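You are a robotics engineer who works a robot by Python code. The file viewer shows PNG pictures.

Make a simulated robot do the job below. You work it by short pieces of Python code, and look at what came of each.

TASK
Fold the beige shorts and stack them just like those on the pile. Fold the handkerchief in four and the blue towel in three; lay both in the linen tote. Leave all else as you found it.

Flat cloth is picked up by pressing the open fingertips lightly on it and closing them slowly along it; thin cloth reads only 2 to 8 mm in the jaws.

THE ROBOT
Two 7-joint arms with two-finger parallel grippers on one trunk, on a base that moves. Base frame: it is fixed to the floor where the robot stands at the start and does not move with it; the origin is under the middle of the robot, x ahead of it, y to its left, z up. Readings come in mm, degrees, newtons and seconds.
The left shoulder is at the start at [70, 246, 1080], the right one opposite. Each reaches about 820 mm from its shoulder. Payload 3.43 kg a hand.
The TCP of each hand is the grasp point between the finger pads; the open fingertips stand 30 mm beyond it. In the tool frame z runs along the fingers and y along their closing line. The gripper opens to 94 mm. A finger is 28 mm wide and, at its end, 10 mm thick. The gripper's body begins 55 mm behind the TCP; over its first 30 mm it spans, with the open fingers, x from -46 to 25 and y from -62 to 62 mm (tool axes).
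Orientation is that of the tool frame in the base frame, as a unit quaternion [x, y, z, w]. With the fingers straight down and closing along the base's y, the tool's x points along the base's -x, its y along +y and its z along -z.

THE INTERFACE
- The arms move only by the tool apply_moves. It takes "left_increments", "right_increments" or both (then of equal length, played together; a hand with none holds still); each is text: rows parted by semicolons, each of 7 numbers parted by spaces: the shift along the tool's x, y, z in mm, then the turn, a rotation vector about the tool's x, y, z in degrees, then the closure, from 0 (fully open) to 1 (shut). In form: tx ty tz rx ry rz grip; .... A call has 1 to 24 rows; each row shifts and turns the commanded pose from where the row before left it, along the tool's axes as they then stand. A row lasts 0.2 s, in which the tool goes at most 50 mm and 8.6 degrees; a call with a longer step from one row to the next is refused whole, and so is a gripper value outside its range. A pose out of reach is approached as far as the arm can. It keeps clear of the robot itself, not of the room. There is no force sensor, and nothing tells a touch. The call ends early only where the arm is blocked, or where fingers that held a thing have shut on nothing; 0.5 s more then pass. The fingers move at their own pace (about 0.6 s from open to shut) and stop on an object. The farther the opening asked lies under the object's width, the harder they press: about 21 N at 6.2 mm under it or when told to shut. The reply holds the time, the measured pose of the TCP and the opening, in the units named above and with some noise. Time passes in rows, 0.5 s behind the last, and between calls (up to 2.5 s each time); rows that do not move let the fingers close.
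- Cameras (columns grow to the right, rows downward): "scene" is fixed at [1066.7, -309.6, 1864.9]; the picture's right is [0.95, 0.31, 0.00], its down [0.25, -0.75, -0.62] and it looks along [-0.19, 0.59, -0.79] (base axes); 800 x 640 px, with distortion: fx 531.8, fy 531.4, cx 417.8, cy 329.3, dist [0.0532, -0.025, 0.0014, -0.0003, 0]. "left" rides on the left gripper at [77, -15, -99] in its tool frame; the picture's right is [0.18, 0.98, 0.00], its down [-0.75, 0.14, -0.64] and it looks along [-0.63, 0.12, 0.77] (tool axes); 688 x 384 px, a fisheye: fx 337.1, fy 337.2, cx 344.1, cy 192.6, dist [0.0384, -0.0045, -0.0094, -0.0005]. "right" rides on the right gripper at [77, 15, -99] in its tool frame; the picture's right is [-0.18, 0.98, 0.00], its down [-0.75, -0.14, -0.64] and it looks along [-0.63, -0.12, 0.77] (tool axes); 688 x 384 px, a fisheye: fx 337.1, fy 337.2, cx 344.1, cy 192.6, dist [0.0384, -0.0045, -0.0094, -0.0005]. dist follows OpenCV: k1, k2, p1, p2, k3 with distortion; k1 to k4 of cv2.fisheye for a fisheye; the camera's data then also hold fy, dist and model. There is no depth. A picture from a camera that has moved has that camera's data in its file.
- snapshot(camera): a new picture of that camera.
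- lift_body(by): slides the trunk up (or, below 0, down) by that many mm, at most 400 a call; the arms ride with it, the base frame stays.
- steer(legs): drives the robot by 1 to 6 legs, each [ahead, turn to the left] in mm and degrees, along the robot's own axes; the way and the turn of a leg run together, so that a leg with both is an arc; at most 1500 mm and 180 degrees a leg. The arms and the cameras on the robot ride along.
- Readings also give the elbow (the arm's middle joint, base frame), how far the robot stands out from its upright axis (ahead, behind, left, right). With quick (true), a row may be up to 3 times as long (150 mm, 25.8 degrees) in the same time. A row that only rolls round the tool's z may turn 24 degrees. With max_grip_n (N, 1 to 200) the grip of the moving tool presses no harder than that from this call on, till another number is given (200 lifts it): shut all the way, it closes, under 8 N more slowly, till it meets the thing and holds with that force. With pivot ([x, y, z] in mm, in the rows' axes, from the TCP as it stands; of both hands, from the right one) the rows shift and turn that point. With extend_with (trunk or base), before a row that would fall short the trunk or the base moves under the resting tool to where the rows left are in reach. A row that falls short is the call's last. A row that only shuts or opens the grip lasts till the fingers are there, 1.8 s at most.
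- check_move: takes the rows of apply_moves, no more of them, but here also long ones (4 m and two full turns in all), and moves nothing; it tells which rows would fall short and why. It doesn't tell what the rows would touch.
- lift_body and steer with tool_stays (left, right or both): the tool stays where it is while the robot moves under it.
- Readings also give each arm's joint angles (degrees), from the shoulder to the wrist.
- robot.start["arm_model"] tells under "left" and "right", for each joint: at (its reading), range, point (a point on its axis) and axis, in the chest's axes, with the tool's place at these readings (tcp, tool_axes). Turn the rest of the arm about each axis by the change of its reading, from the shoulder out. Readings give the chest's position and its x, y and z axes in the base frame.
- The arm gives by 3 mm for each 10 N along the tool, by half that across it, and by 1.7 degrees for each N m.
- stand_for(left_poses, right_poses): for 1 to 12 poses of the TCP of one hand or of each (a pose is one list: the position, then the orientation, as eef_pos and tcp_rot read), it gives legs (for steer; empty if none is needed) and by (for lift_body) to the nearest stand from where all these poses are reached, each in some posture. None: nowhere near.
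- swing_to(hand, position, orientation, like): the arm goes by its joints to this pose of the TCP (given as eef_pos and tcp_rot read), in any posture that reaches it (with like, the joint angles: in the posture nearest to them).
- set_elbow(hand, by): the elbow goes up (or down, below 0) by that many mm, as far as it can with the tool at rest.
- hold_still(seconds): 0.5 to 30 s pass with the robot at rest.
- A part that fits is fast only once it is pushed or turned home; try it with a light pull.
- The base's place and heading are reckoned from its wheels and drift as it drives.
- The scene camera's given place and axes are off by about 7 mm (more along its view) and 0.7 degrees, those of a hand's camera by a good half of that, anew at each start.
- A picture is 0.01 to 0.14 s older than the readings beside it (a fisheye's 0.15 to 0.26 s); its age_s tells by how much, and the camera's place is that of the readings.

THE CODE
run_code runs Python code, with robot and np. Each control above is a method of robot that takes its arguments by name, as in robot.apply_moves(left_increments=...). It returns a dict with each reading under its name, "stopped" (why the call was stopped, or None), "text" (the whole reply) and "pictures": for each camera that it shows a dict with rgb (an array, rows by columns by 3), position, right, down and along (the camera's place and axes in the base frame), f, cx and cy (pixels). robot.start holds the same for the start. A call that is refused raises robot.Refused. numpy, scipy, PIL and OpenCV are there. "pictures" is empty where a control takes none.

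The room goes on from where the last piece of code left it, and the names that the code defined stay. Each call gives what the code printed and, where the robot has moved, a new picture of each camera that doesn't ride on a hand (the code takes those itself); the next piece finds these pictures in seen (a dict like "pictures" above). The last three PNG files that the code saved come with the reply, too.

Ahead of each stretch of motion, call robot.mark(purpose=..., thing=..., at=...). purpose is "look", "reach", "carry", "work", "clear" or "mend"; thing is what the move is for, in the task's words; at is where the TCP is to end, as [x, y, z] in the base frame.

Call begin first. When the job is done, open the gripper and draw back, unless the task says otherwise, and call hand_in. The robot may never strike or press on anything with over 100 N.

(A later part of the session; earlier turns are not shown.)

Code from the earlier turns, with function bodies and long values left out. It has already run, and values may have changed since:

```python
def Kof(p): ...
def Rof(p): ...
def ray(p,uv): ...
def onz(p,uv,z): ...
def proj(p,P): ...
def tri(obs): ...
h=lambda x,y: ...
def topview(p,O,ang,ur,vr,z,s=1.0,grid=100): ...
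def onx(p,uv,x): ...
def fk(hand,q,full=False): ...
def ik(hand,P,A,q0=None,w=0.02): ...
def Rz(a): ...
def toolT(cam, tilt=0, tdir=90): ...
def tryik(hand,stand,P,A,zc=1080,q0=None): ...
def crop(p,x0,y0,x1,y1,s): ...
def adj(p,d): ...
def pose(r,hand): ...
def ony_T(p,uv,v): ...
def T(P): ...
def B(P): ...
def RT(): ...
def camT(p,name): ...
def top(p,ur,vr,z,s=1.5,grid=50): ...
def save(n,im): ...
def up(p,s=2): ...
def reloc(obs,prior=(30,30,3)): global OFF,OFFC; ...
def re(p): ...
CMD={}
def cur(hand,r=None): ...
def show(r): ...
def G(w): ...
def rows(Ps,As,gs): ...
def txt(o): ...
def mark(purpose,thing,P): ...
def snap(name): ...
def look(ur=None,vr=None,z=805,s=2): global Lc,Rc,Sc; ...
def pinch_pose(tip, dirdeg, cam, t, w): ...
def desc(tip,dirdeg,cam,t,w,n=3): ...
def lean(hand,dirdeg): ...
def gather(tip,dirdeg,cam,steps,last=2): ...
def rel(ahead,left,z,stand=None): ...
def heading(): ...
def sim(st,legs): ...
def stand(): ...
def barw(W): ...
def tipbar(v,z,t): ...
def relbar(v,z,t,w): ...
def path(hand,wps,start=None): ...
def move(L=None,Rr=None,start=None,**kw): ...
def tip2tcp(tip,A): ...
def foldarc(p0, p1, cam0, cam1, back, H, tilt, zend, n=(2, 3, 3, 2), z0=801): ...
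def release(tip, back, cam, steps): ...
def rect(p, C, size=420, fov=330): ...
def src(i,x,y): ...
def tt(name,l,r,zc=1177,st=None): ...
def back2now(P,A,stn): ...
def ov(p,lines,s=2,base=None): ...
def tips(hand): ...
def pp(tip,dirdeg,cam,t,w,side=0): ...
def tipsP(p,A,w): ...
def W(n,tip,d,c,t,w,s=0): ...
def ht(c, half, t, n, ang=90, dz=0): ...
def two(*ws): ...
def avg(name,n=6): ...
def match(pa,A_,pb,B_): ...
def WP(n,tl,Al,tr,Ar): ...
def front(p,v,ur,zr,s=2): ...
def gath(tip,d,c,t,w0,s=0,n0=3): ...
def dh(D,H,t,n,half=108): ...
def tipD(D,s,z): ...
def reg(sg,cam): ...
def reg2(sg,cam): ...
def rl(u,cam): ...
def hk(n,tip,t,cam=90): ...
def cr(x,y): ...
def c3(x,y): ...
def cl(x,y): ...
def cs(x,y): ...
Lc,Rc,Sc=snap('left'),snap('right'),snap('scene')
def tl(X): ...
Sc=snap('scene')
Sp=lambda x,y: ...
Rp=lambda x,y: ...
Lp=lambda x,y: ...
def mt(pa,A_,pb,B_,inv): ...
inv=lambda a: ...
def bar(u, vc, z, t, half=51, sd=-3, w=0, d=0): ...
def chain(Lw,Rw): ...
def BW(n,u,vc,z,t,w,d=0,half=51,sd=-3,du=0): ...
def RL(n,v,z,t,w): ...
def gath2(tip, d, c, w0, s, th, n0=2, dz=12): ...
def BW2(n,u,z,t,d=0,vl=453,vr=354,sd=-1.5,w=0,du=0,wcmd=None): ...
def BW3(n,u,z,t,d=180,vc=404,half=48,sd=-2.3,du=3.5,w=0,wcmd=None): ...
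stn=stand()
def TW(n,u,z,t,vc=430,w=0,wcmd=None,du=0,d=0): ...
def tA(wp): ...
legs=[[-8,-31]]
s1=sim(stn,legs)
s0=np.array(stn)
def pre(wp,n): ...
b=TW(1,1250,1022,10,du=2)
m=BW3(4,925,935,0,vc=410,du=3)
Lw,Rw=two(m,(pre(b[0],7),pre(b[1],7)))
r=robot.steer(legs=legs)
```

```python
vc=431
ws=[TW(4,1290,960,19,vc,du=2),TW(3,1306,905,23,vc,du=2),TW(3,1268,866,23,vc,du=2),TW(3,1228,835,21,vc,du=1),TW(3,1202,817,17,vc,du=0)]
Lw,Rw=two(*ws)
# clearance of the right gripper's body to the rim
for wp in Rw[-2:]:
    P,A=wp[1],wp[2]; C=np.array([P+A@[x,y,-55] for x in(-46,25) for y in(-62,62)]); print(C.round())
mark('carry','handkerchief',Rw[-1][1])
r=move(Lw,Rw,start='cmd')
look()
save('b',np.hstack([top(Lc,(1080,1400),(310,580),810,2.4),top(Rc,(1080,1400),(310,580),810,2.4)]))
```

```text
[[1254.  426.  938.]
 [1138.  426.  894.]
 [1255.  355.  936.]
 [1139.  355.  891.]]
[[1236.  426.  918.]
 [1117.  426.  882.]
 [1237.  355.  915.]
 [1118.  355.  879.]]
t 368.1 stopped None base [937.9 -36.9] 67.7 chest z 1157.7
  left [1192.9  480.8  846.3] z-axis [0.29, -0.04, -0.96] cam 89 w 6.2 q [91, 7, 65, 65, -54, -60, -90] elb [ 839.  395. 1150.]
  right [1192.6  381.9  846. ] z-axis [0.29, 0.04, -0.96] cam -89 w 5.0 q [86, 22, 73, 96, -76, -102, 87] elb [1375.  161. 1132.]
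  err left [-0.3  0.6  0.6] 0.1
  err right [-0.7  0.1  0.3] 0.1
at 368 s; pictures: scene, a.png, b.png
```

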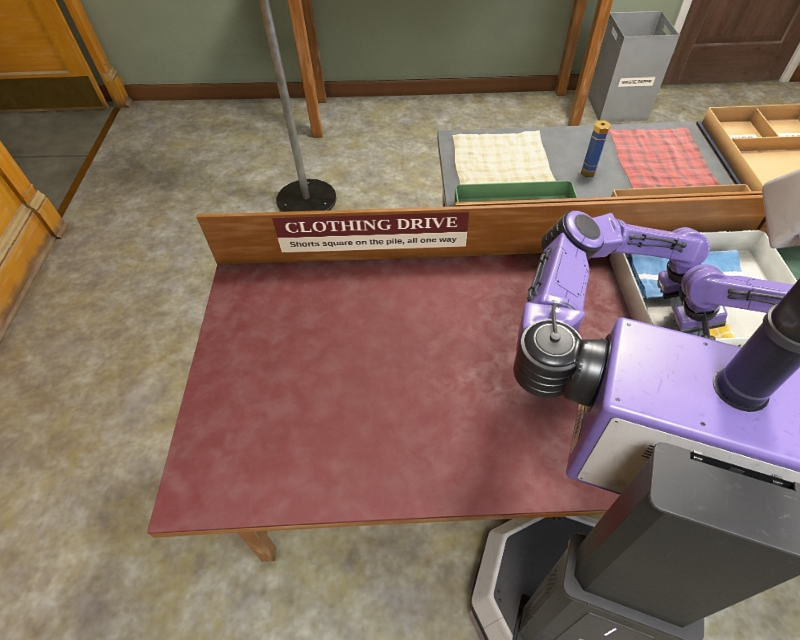

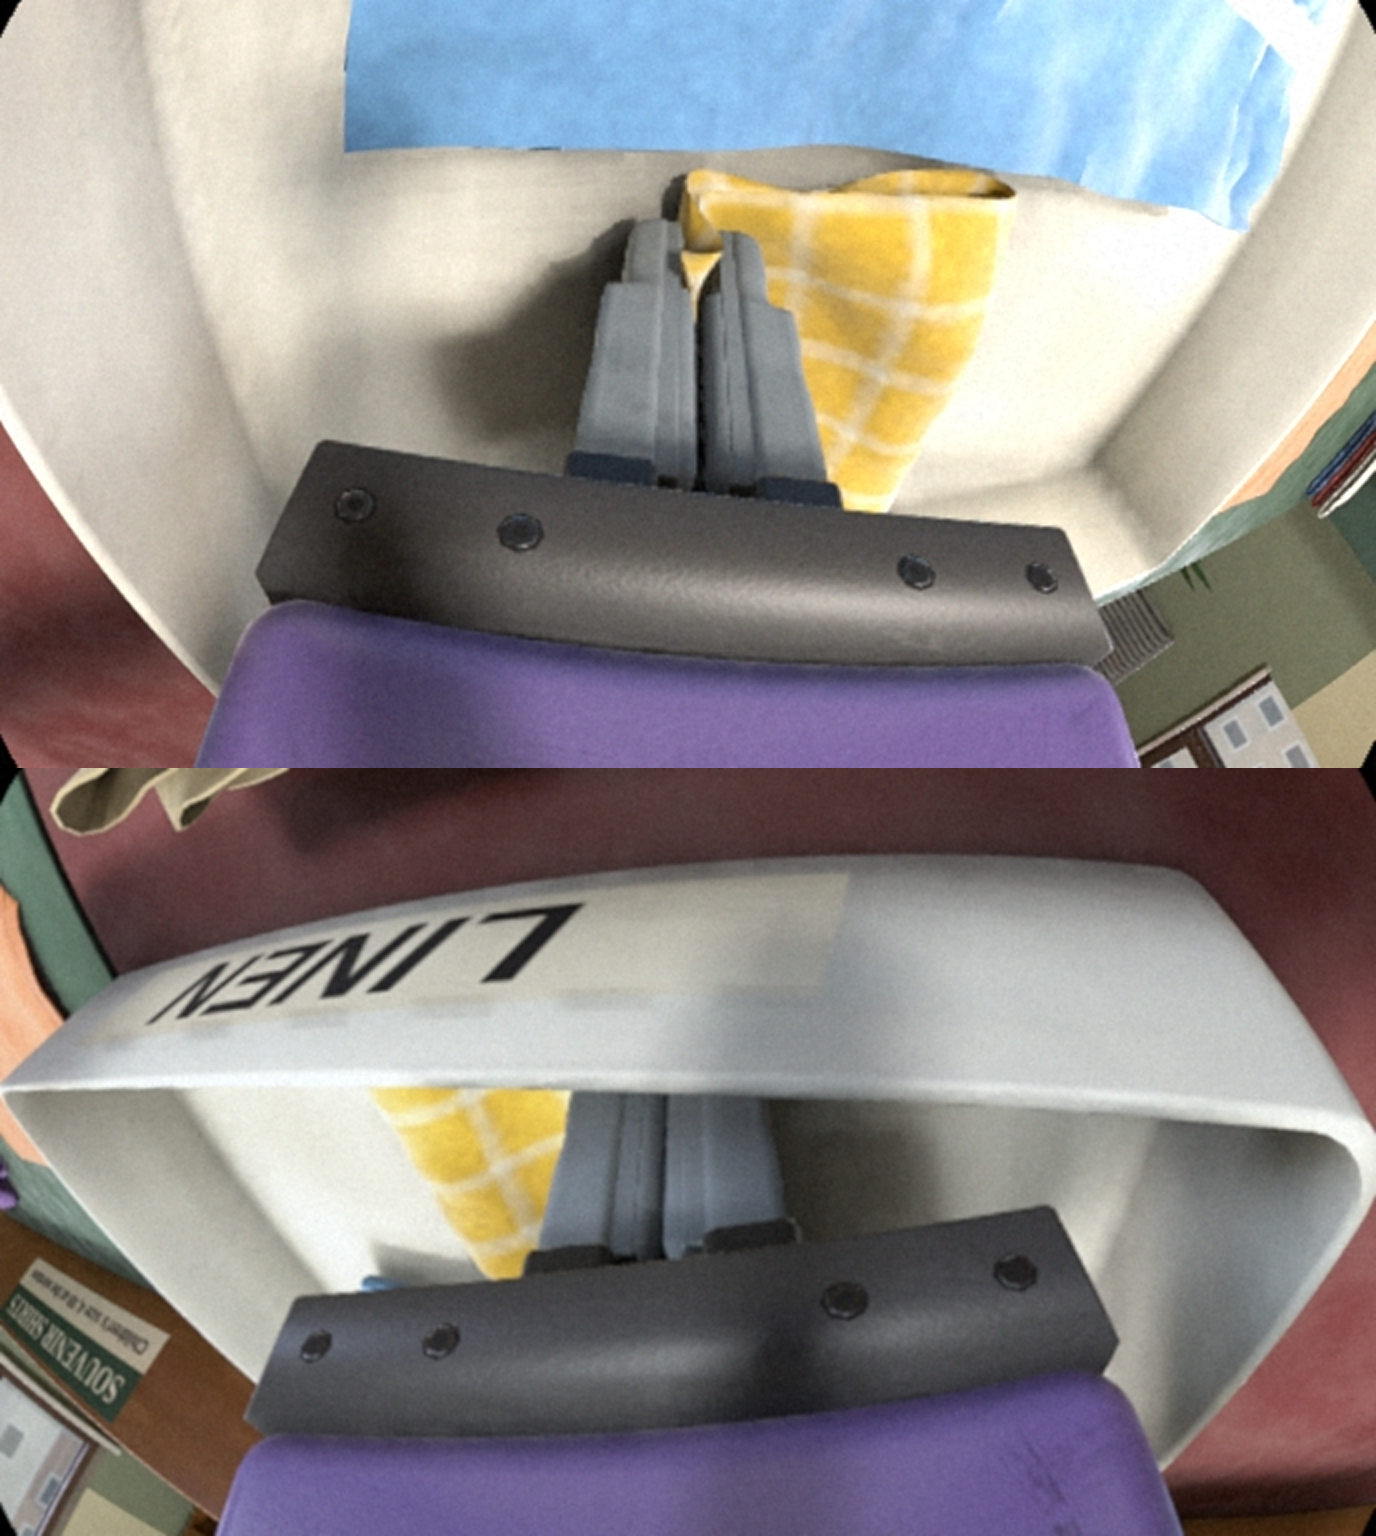

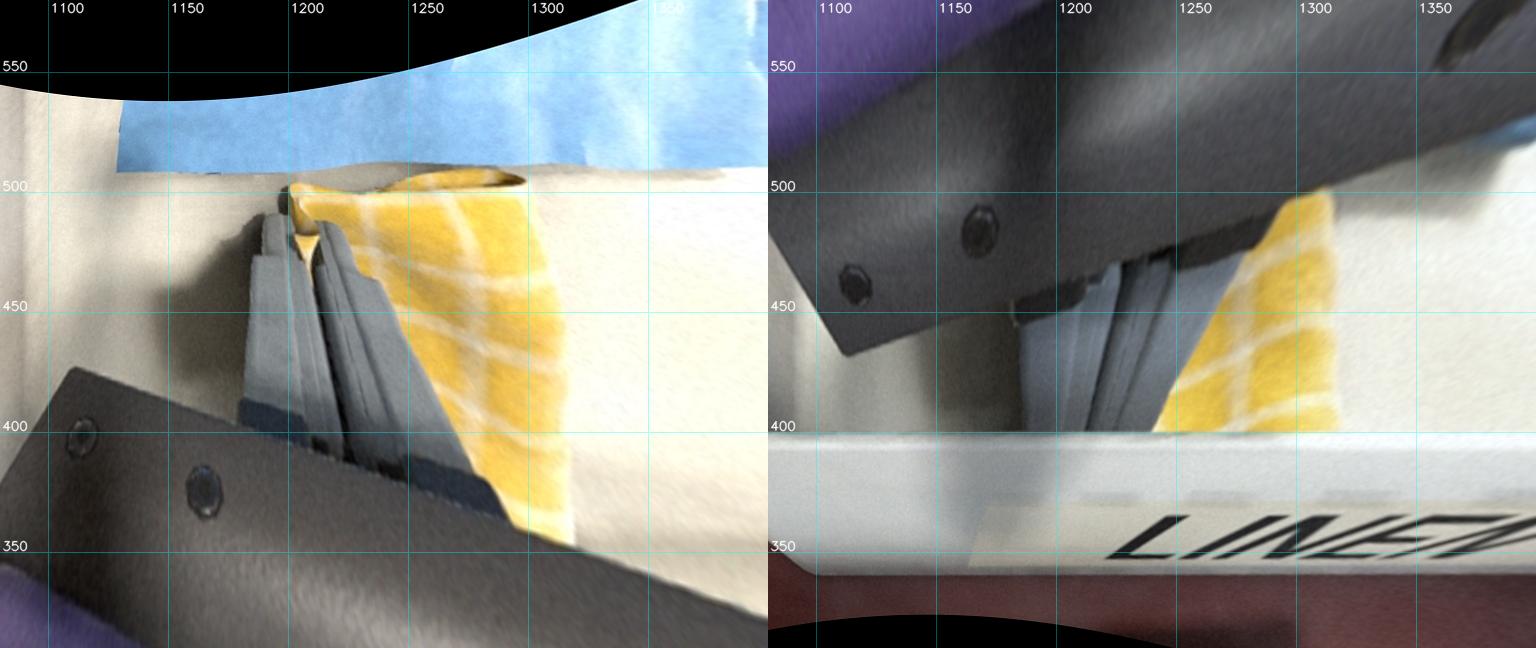

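```python
ws=[TW(2,1205,821,13,vc,w=20,wcmd=20),TW(3,1205,828,6,vc,w=44,wcmd=44),TW(3,1200,885,3,vc+3,w=48,wcmd=48)]
Lw,Rw=two(*ws)
mark('clear','handkerchief',Rw[-1][1])
r=move(Lw,Rw,start='cmd')
look()
save('b',np.hstack([top(Lc,(1080,1400),(310,580),810,2.4),top(Rc,(1080,1400),(310,580),810,2.4)]))
```

```text
t 370.5 stopped None base [937.9 -36.9] 67.7 chest z 1161.2
  left [1173.9  482.9  913.8] z-axis [0.05, -0.04, -1.0] cam 90 w 48.2 q [99, 2, 63, 62, -42, -83, -82] elb [ 859.  384. 1196.]
  right [1173.7  385.   913.5] z-axis [0.05, 0.04, -1.0] cam -90 w 48.0 q [89, 28, 82, 100, -65, -100, 81] elb [1398.  143. 1151.]
  err left [-0.5 -0.3  0.1] 0.1
  err right [-0.7  0.2 -0.2] 0.2
at 370 s; pictures: scene, a.png, b.png
```

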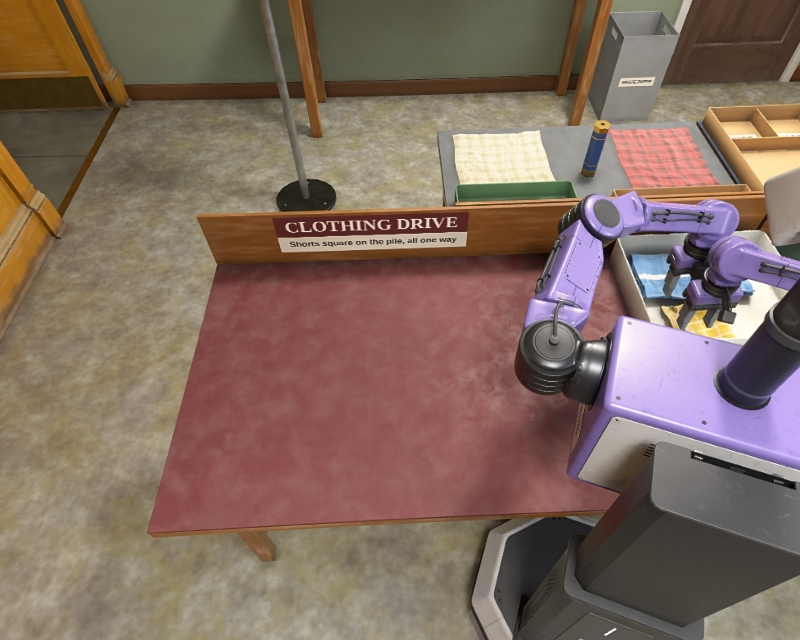

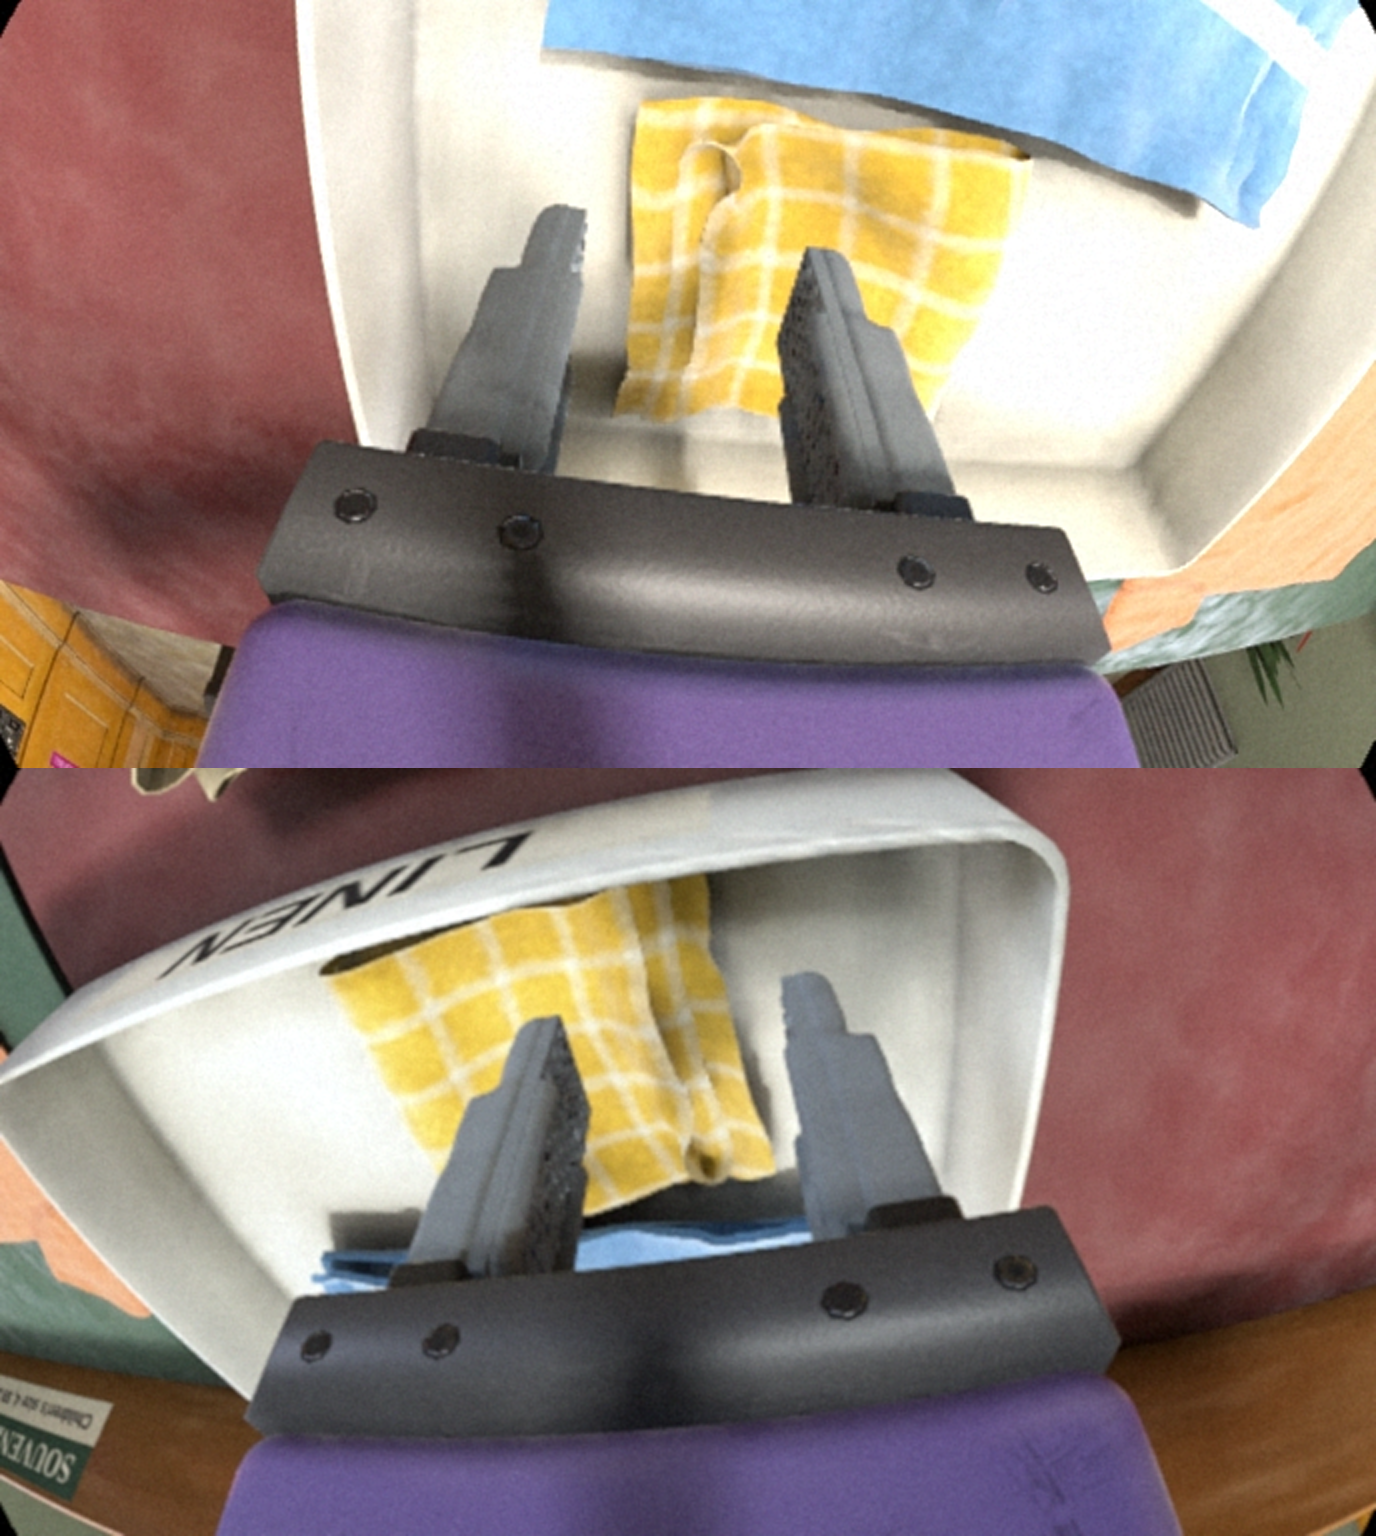

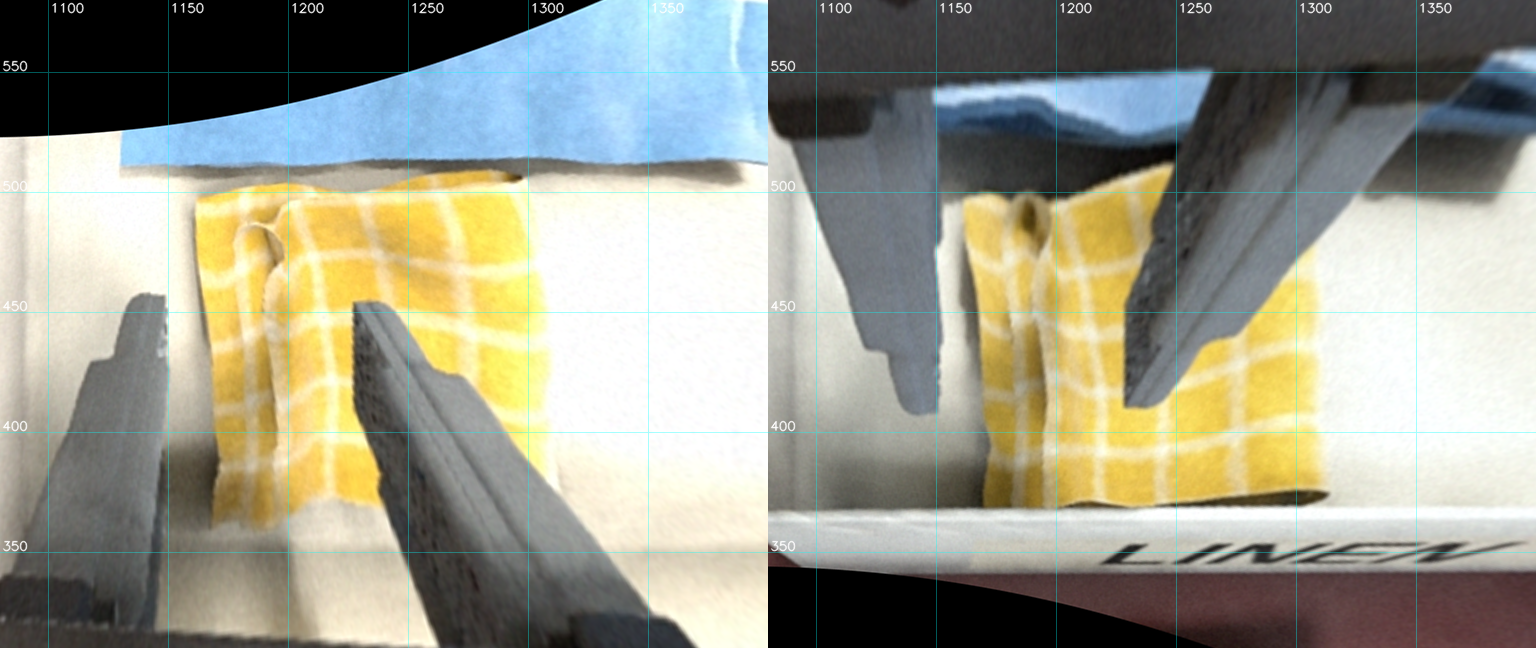

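```python
look()
save('a',np.hstack([crop(Lc,290,30,420,230,6),crop(Rc,280,30,410,230,6)]))
Sc2={**Sc,'position':np.array(Sc['position'])+[7,-2,0]}
save('b',crop(Sc,645,280,755,350,10))
```

```text
at 370 s; pictures: a.png, b.png
```

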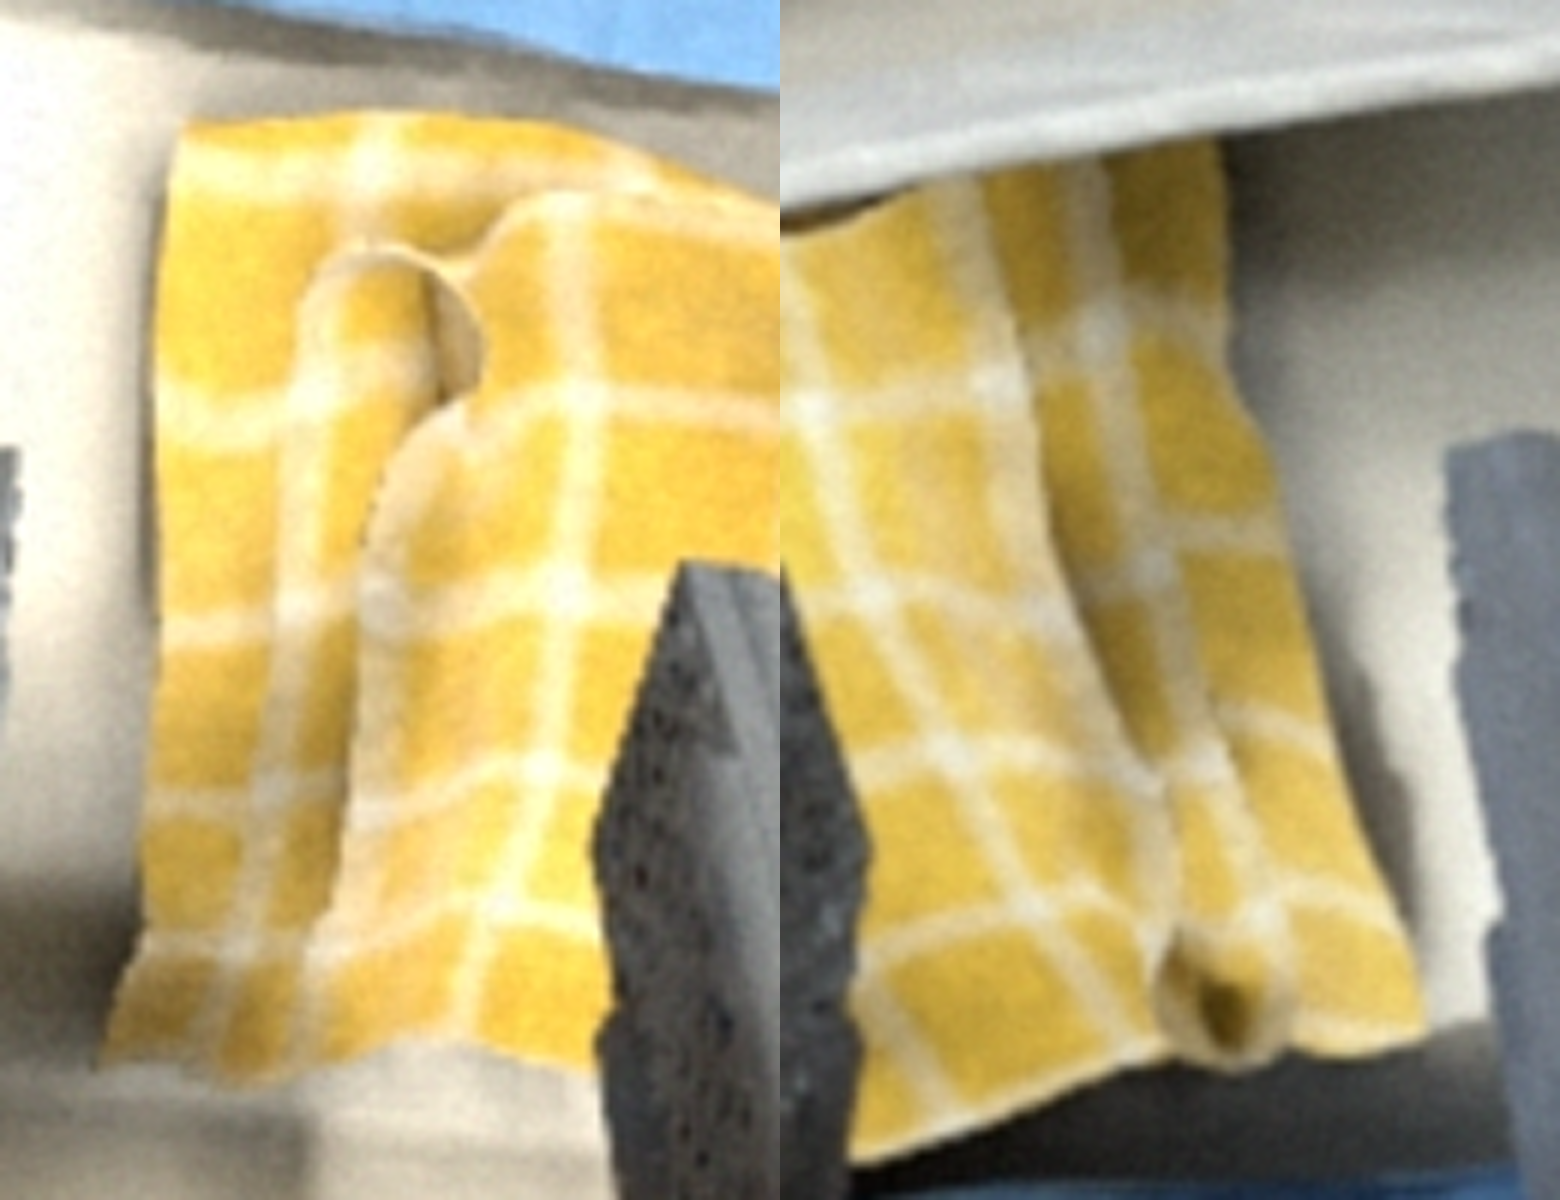

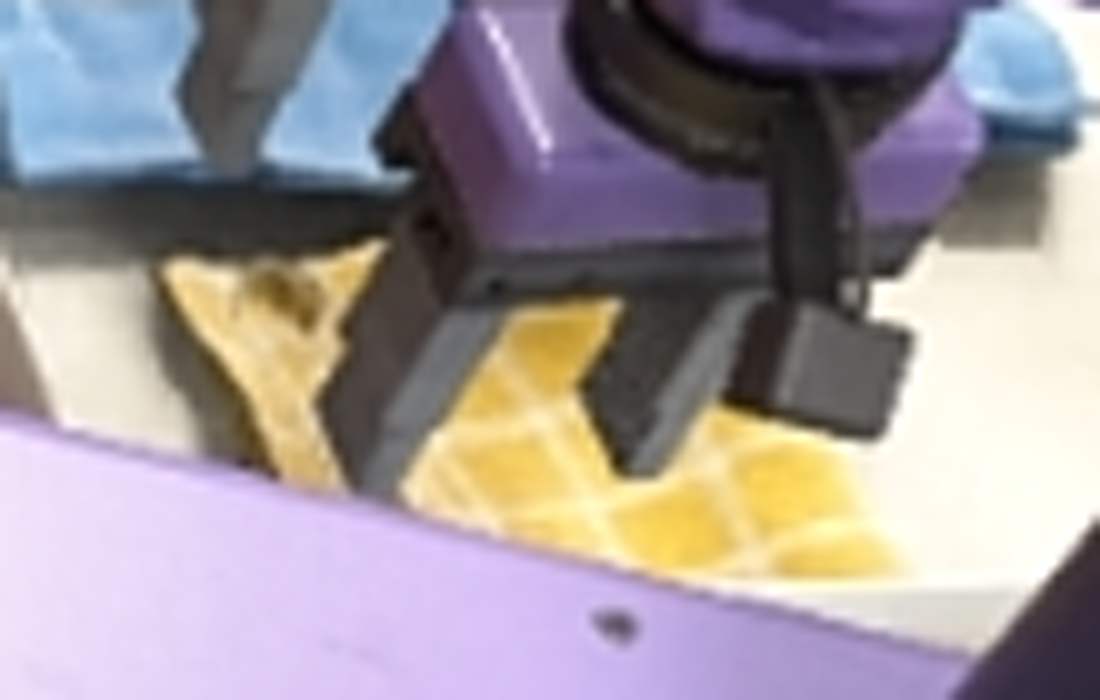

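```python
Lp=lambda x,y:(290+x/6,30+y/6); Rp=lambda x,y:(280+(x-780)/6,30+y/6)
for nm,a,b in(('L3 far corner',(182,125),(1425,1035)),('L3 line1',(155,405),(1385,915)),('L3 line2',(158,635),(1330,755)),('L3 line3',(148,800),(1285,535)),('L3 line4',(142,940),(1228,320)),
  ('L2 line1',(298,385),(1280,925)),('L2 line2',(280,610),(1228,765)),('L2 line3',(252,810),(1172,568)),('L2 line4',(222,955),(1125,335)),
  ('L1 line1',(455,410),(1160,945)),('L1 line2',(358,605),(1168,785)),('L1 line3',(350,815),(1085,620)),('L1 line4',(305,960),(1025,375)),
  ('loop',(390,245),(1235,1068)),('x1',(582,395),(1035,912)),('x2',(565,590),(955,752)),('x3',(538,770),(878,598)),('x4',(492,905),(818,405))):
    X,e=tri([(Lc,Lp(*a)),(Rc,Rp(*b))]); print(nm,X.round(),e[0])
print('fold far',tri([(Lc,(1032/2,157/2)),(Rc,(455/2,(1235-768)/2))]),onz(Lc,[(1032/2,157/2),(1000/2,280/2)],818),onz(Rc,[(320/2,(970-768)/2),(400/2,(1100-768)/2)],818))
```

```text
L3 far corner [1162.  497.  810.] 0.3
L3 line1 [1164.  468.  818.] 0.4
L3 line2 [1167.  441.  821.] 0.2
L3 line3 [1169.  414.  816.] 0.2
L3 line4 [1171.  388.  813.] 0.2
L2 line1 [1178.  471.  814.] 0.3
L2 line2 [1181.  444.  816.] 0.4
L2 line3 [1182.  415.  817.] 0.2
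L2 line4 [1182.  388.  814.] 0.1
L1 line1 [1195.  471.  816.] 1.0
L1 line2 [1189.  446.  816.] 1.0
L1 line3 [1193.  418.  821.] 0.7
L1 line4 [1193.  390.  816.] 0.0
loop [1186.  491.  820.] 1.2
x1 [1211.  471.  806.] 0.3
x2 [1216.  445.  805.] 0.4
x3 [1219.  419.  808.] 0.2
x4 [1219.  394.  805.] 0.2
fold far (array([1302.2,  506.8,  817. ]), [7.1, 7.1]) [[1292.9  508.7  818. ]
 [1303.5  458.7  818. ]] [[1305.9  370.4  818. ]
 [1300.   430.7  818. ]]
at 370 s; pictures: none, as the robot has not moved
```

```python
Alf=toolT(100,0,0); Arf=toolT(280,0,0)
Lw=[(4,tip2tcp((1160,483,985),toolT(93)),toolT(93),70),(5,tip2tcp((1085,440,1080),Alf),Alf,94)]
Rw=[(4,tip2tcp((1180,372,985),toolT(273)),toolT(273),70),(5,tip2tcp((1215,285,1080),Arf),Arf,94)]
mark('clear','handkerchief',Rw[-1][1])
r=move(Lw,Rw,start='cmd')
look()
save('b',np.hstack([top(Lc,(1050,1520),(0,400),860,1.7),top(Rc,(1050,1520),(320,720),812,1.7)]))
```

```text
t 372.9 stopped None base [937.9 -36.9] 67.7 chest z 1157.4
  left [1084.3  440.5 1109.6] z-axis [0.0, -0.0, -1.0] cam 100 w 94.1 q [128, 20, 66, 88, -23, -100, -59] elb [ 758.  362. 1321.]
  right [1214.3  285.3 1109.6] z-axis [-0.0, 0.0, -1.0] cam -80 w 94.1 q [114, 47, 89, 117, -27, -120, 80] elb [1447.   48. 1246.]
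  err left [-0.7  0.5 -0.4] 0.1
  err right [-0.7  0.3 -0.4] 0.1
at 373 s; pictures: scene, a.png, b.png
```

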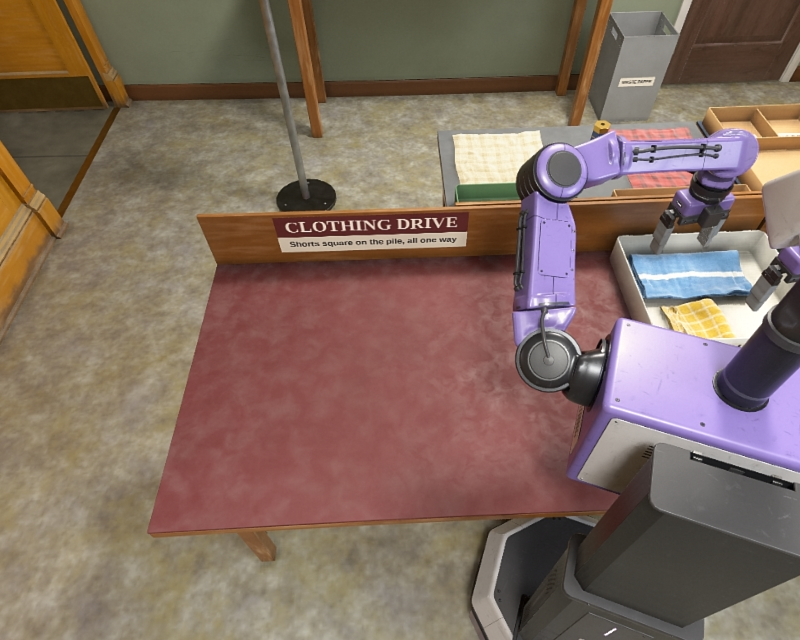

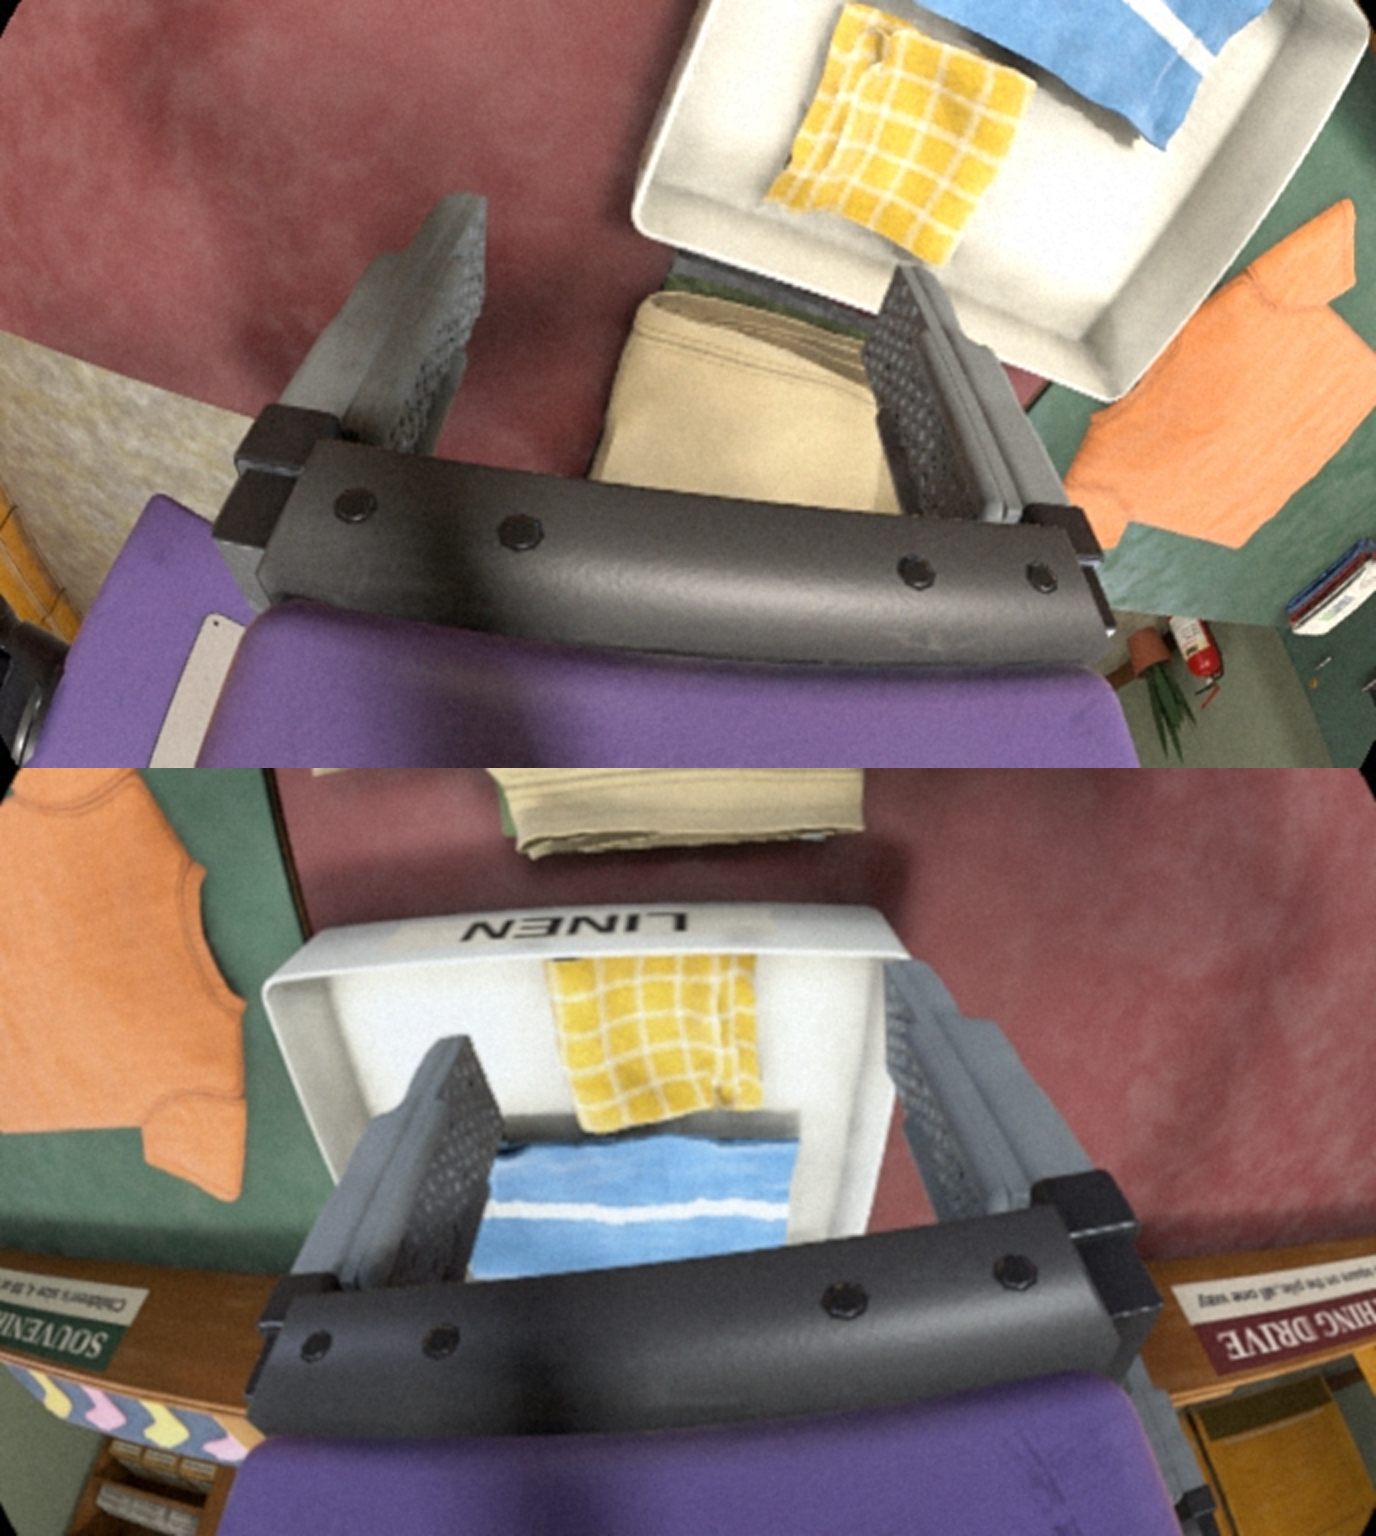

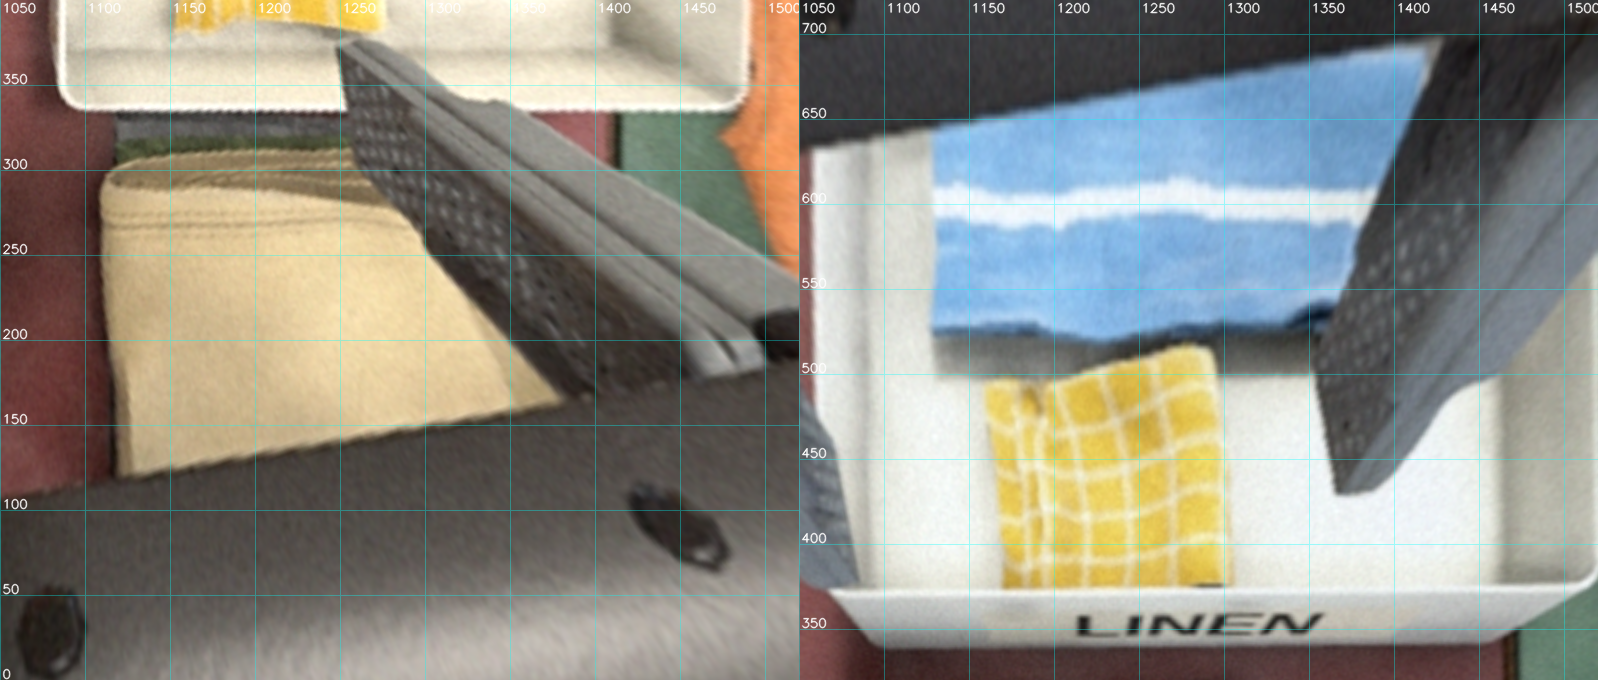

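Request:
hand_in()

```text
Handed in.
```

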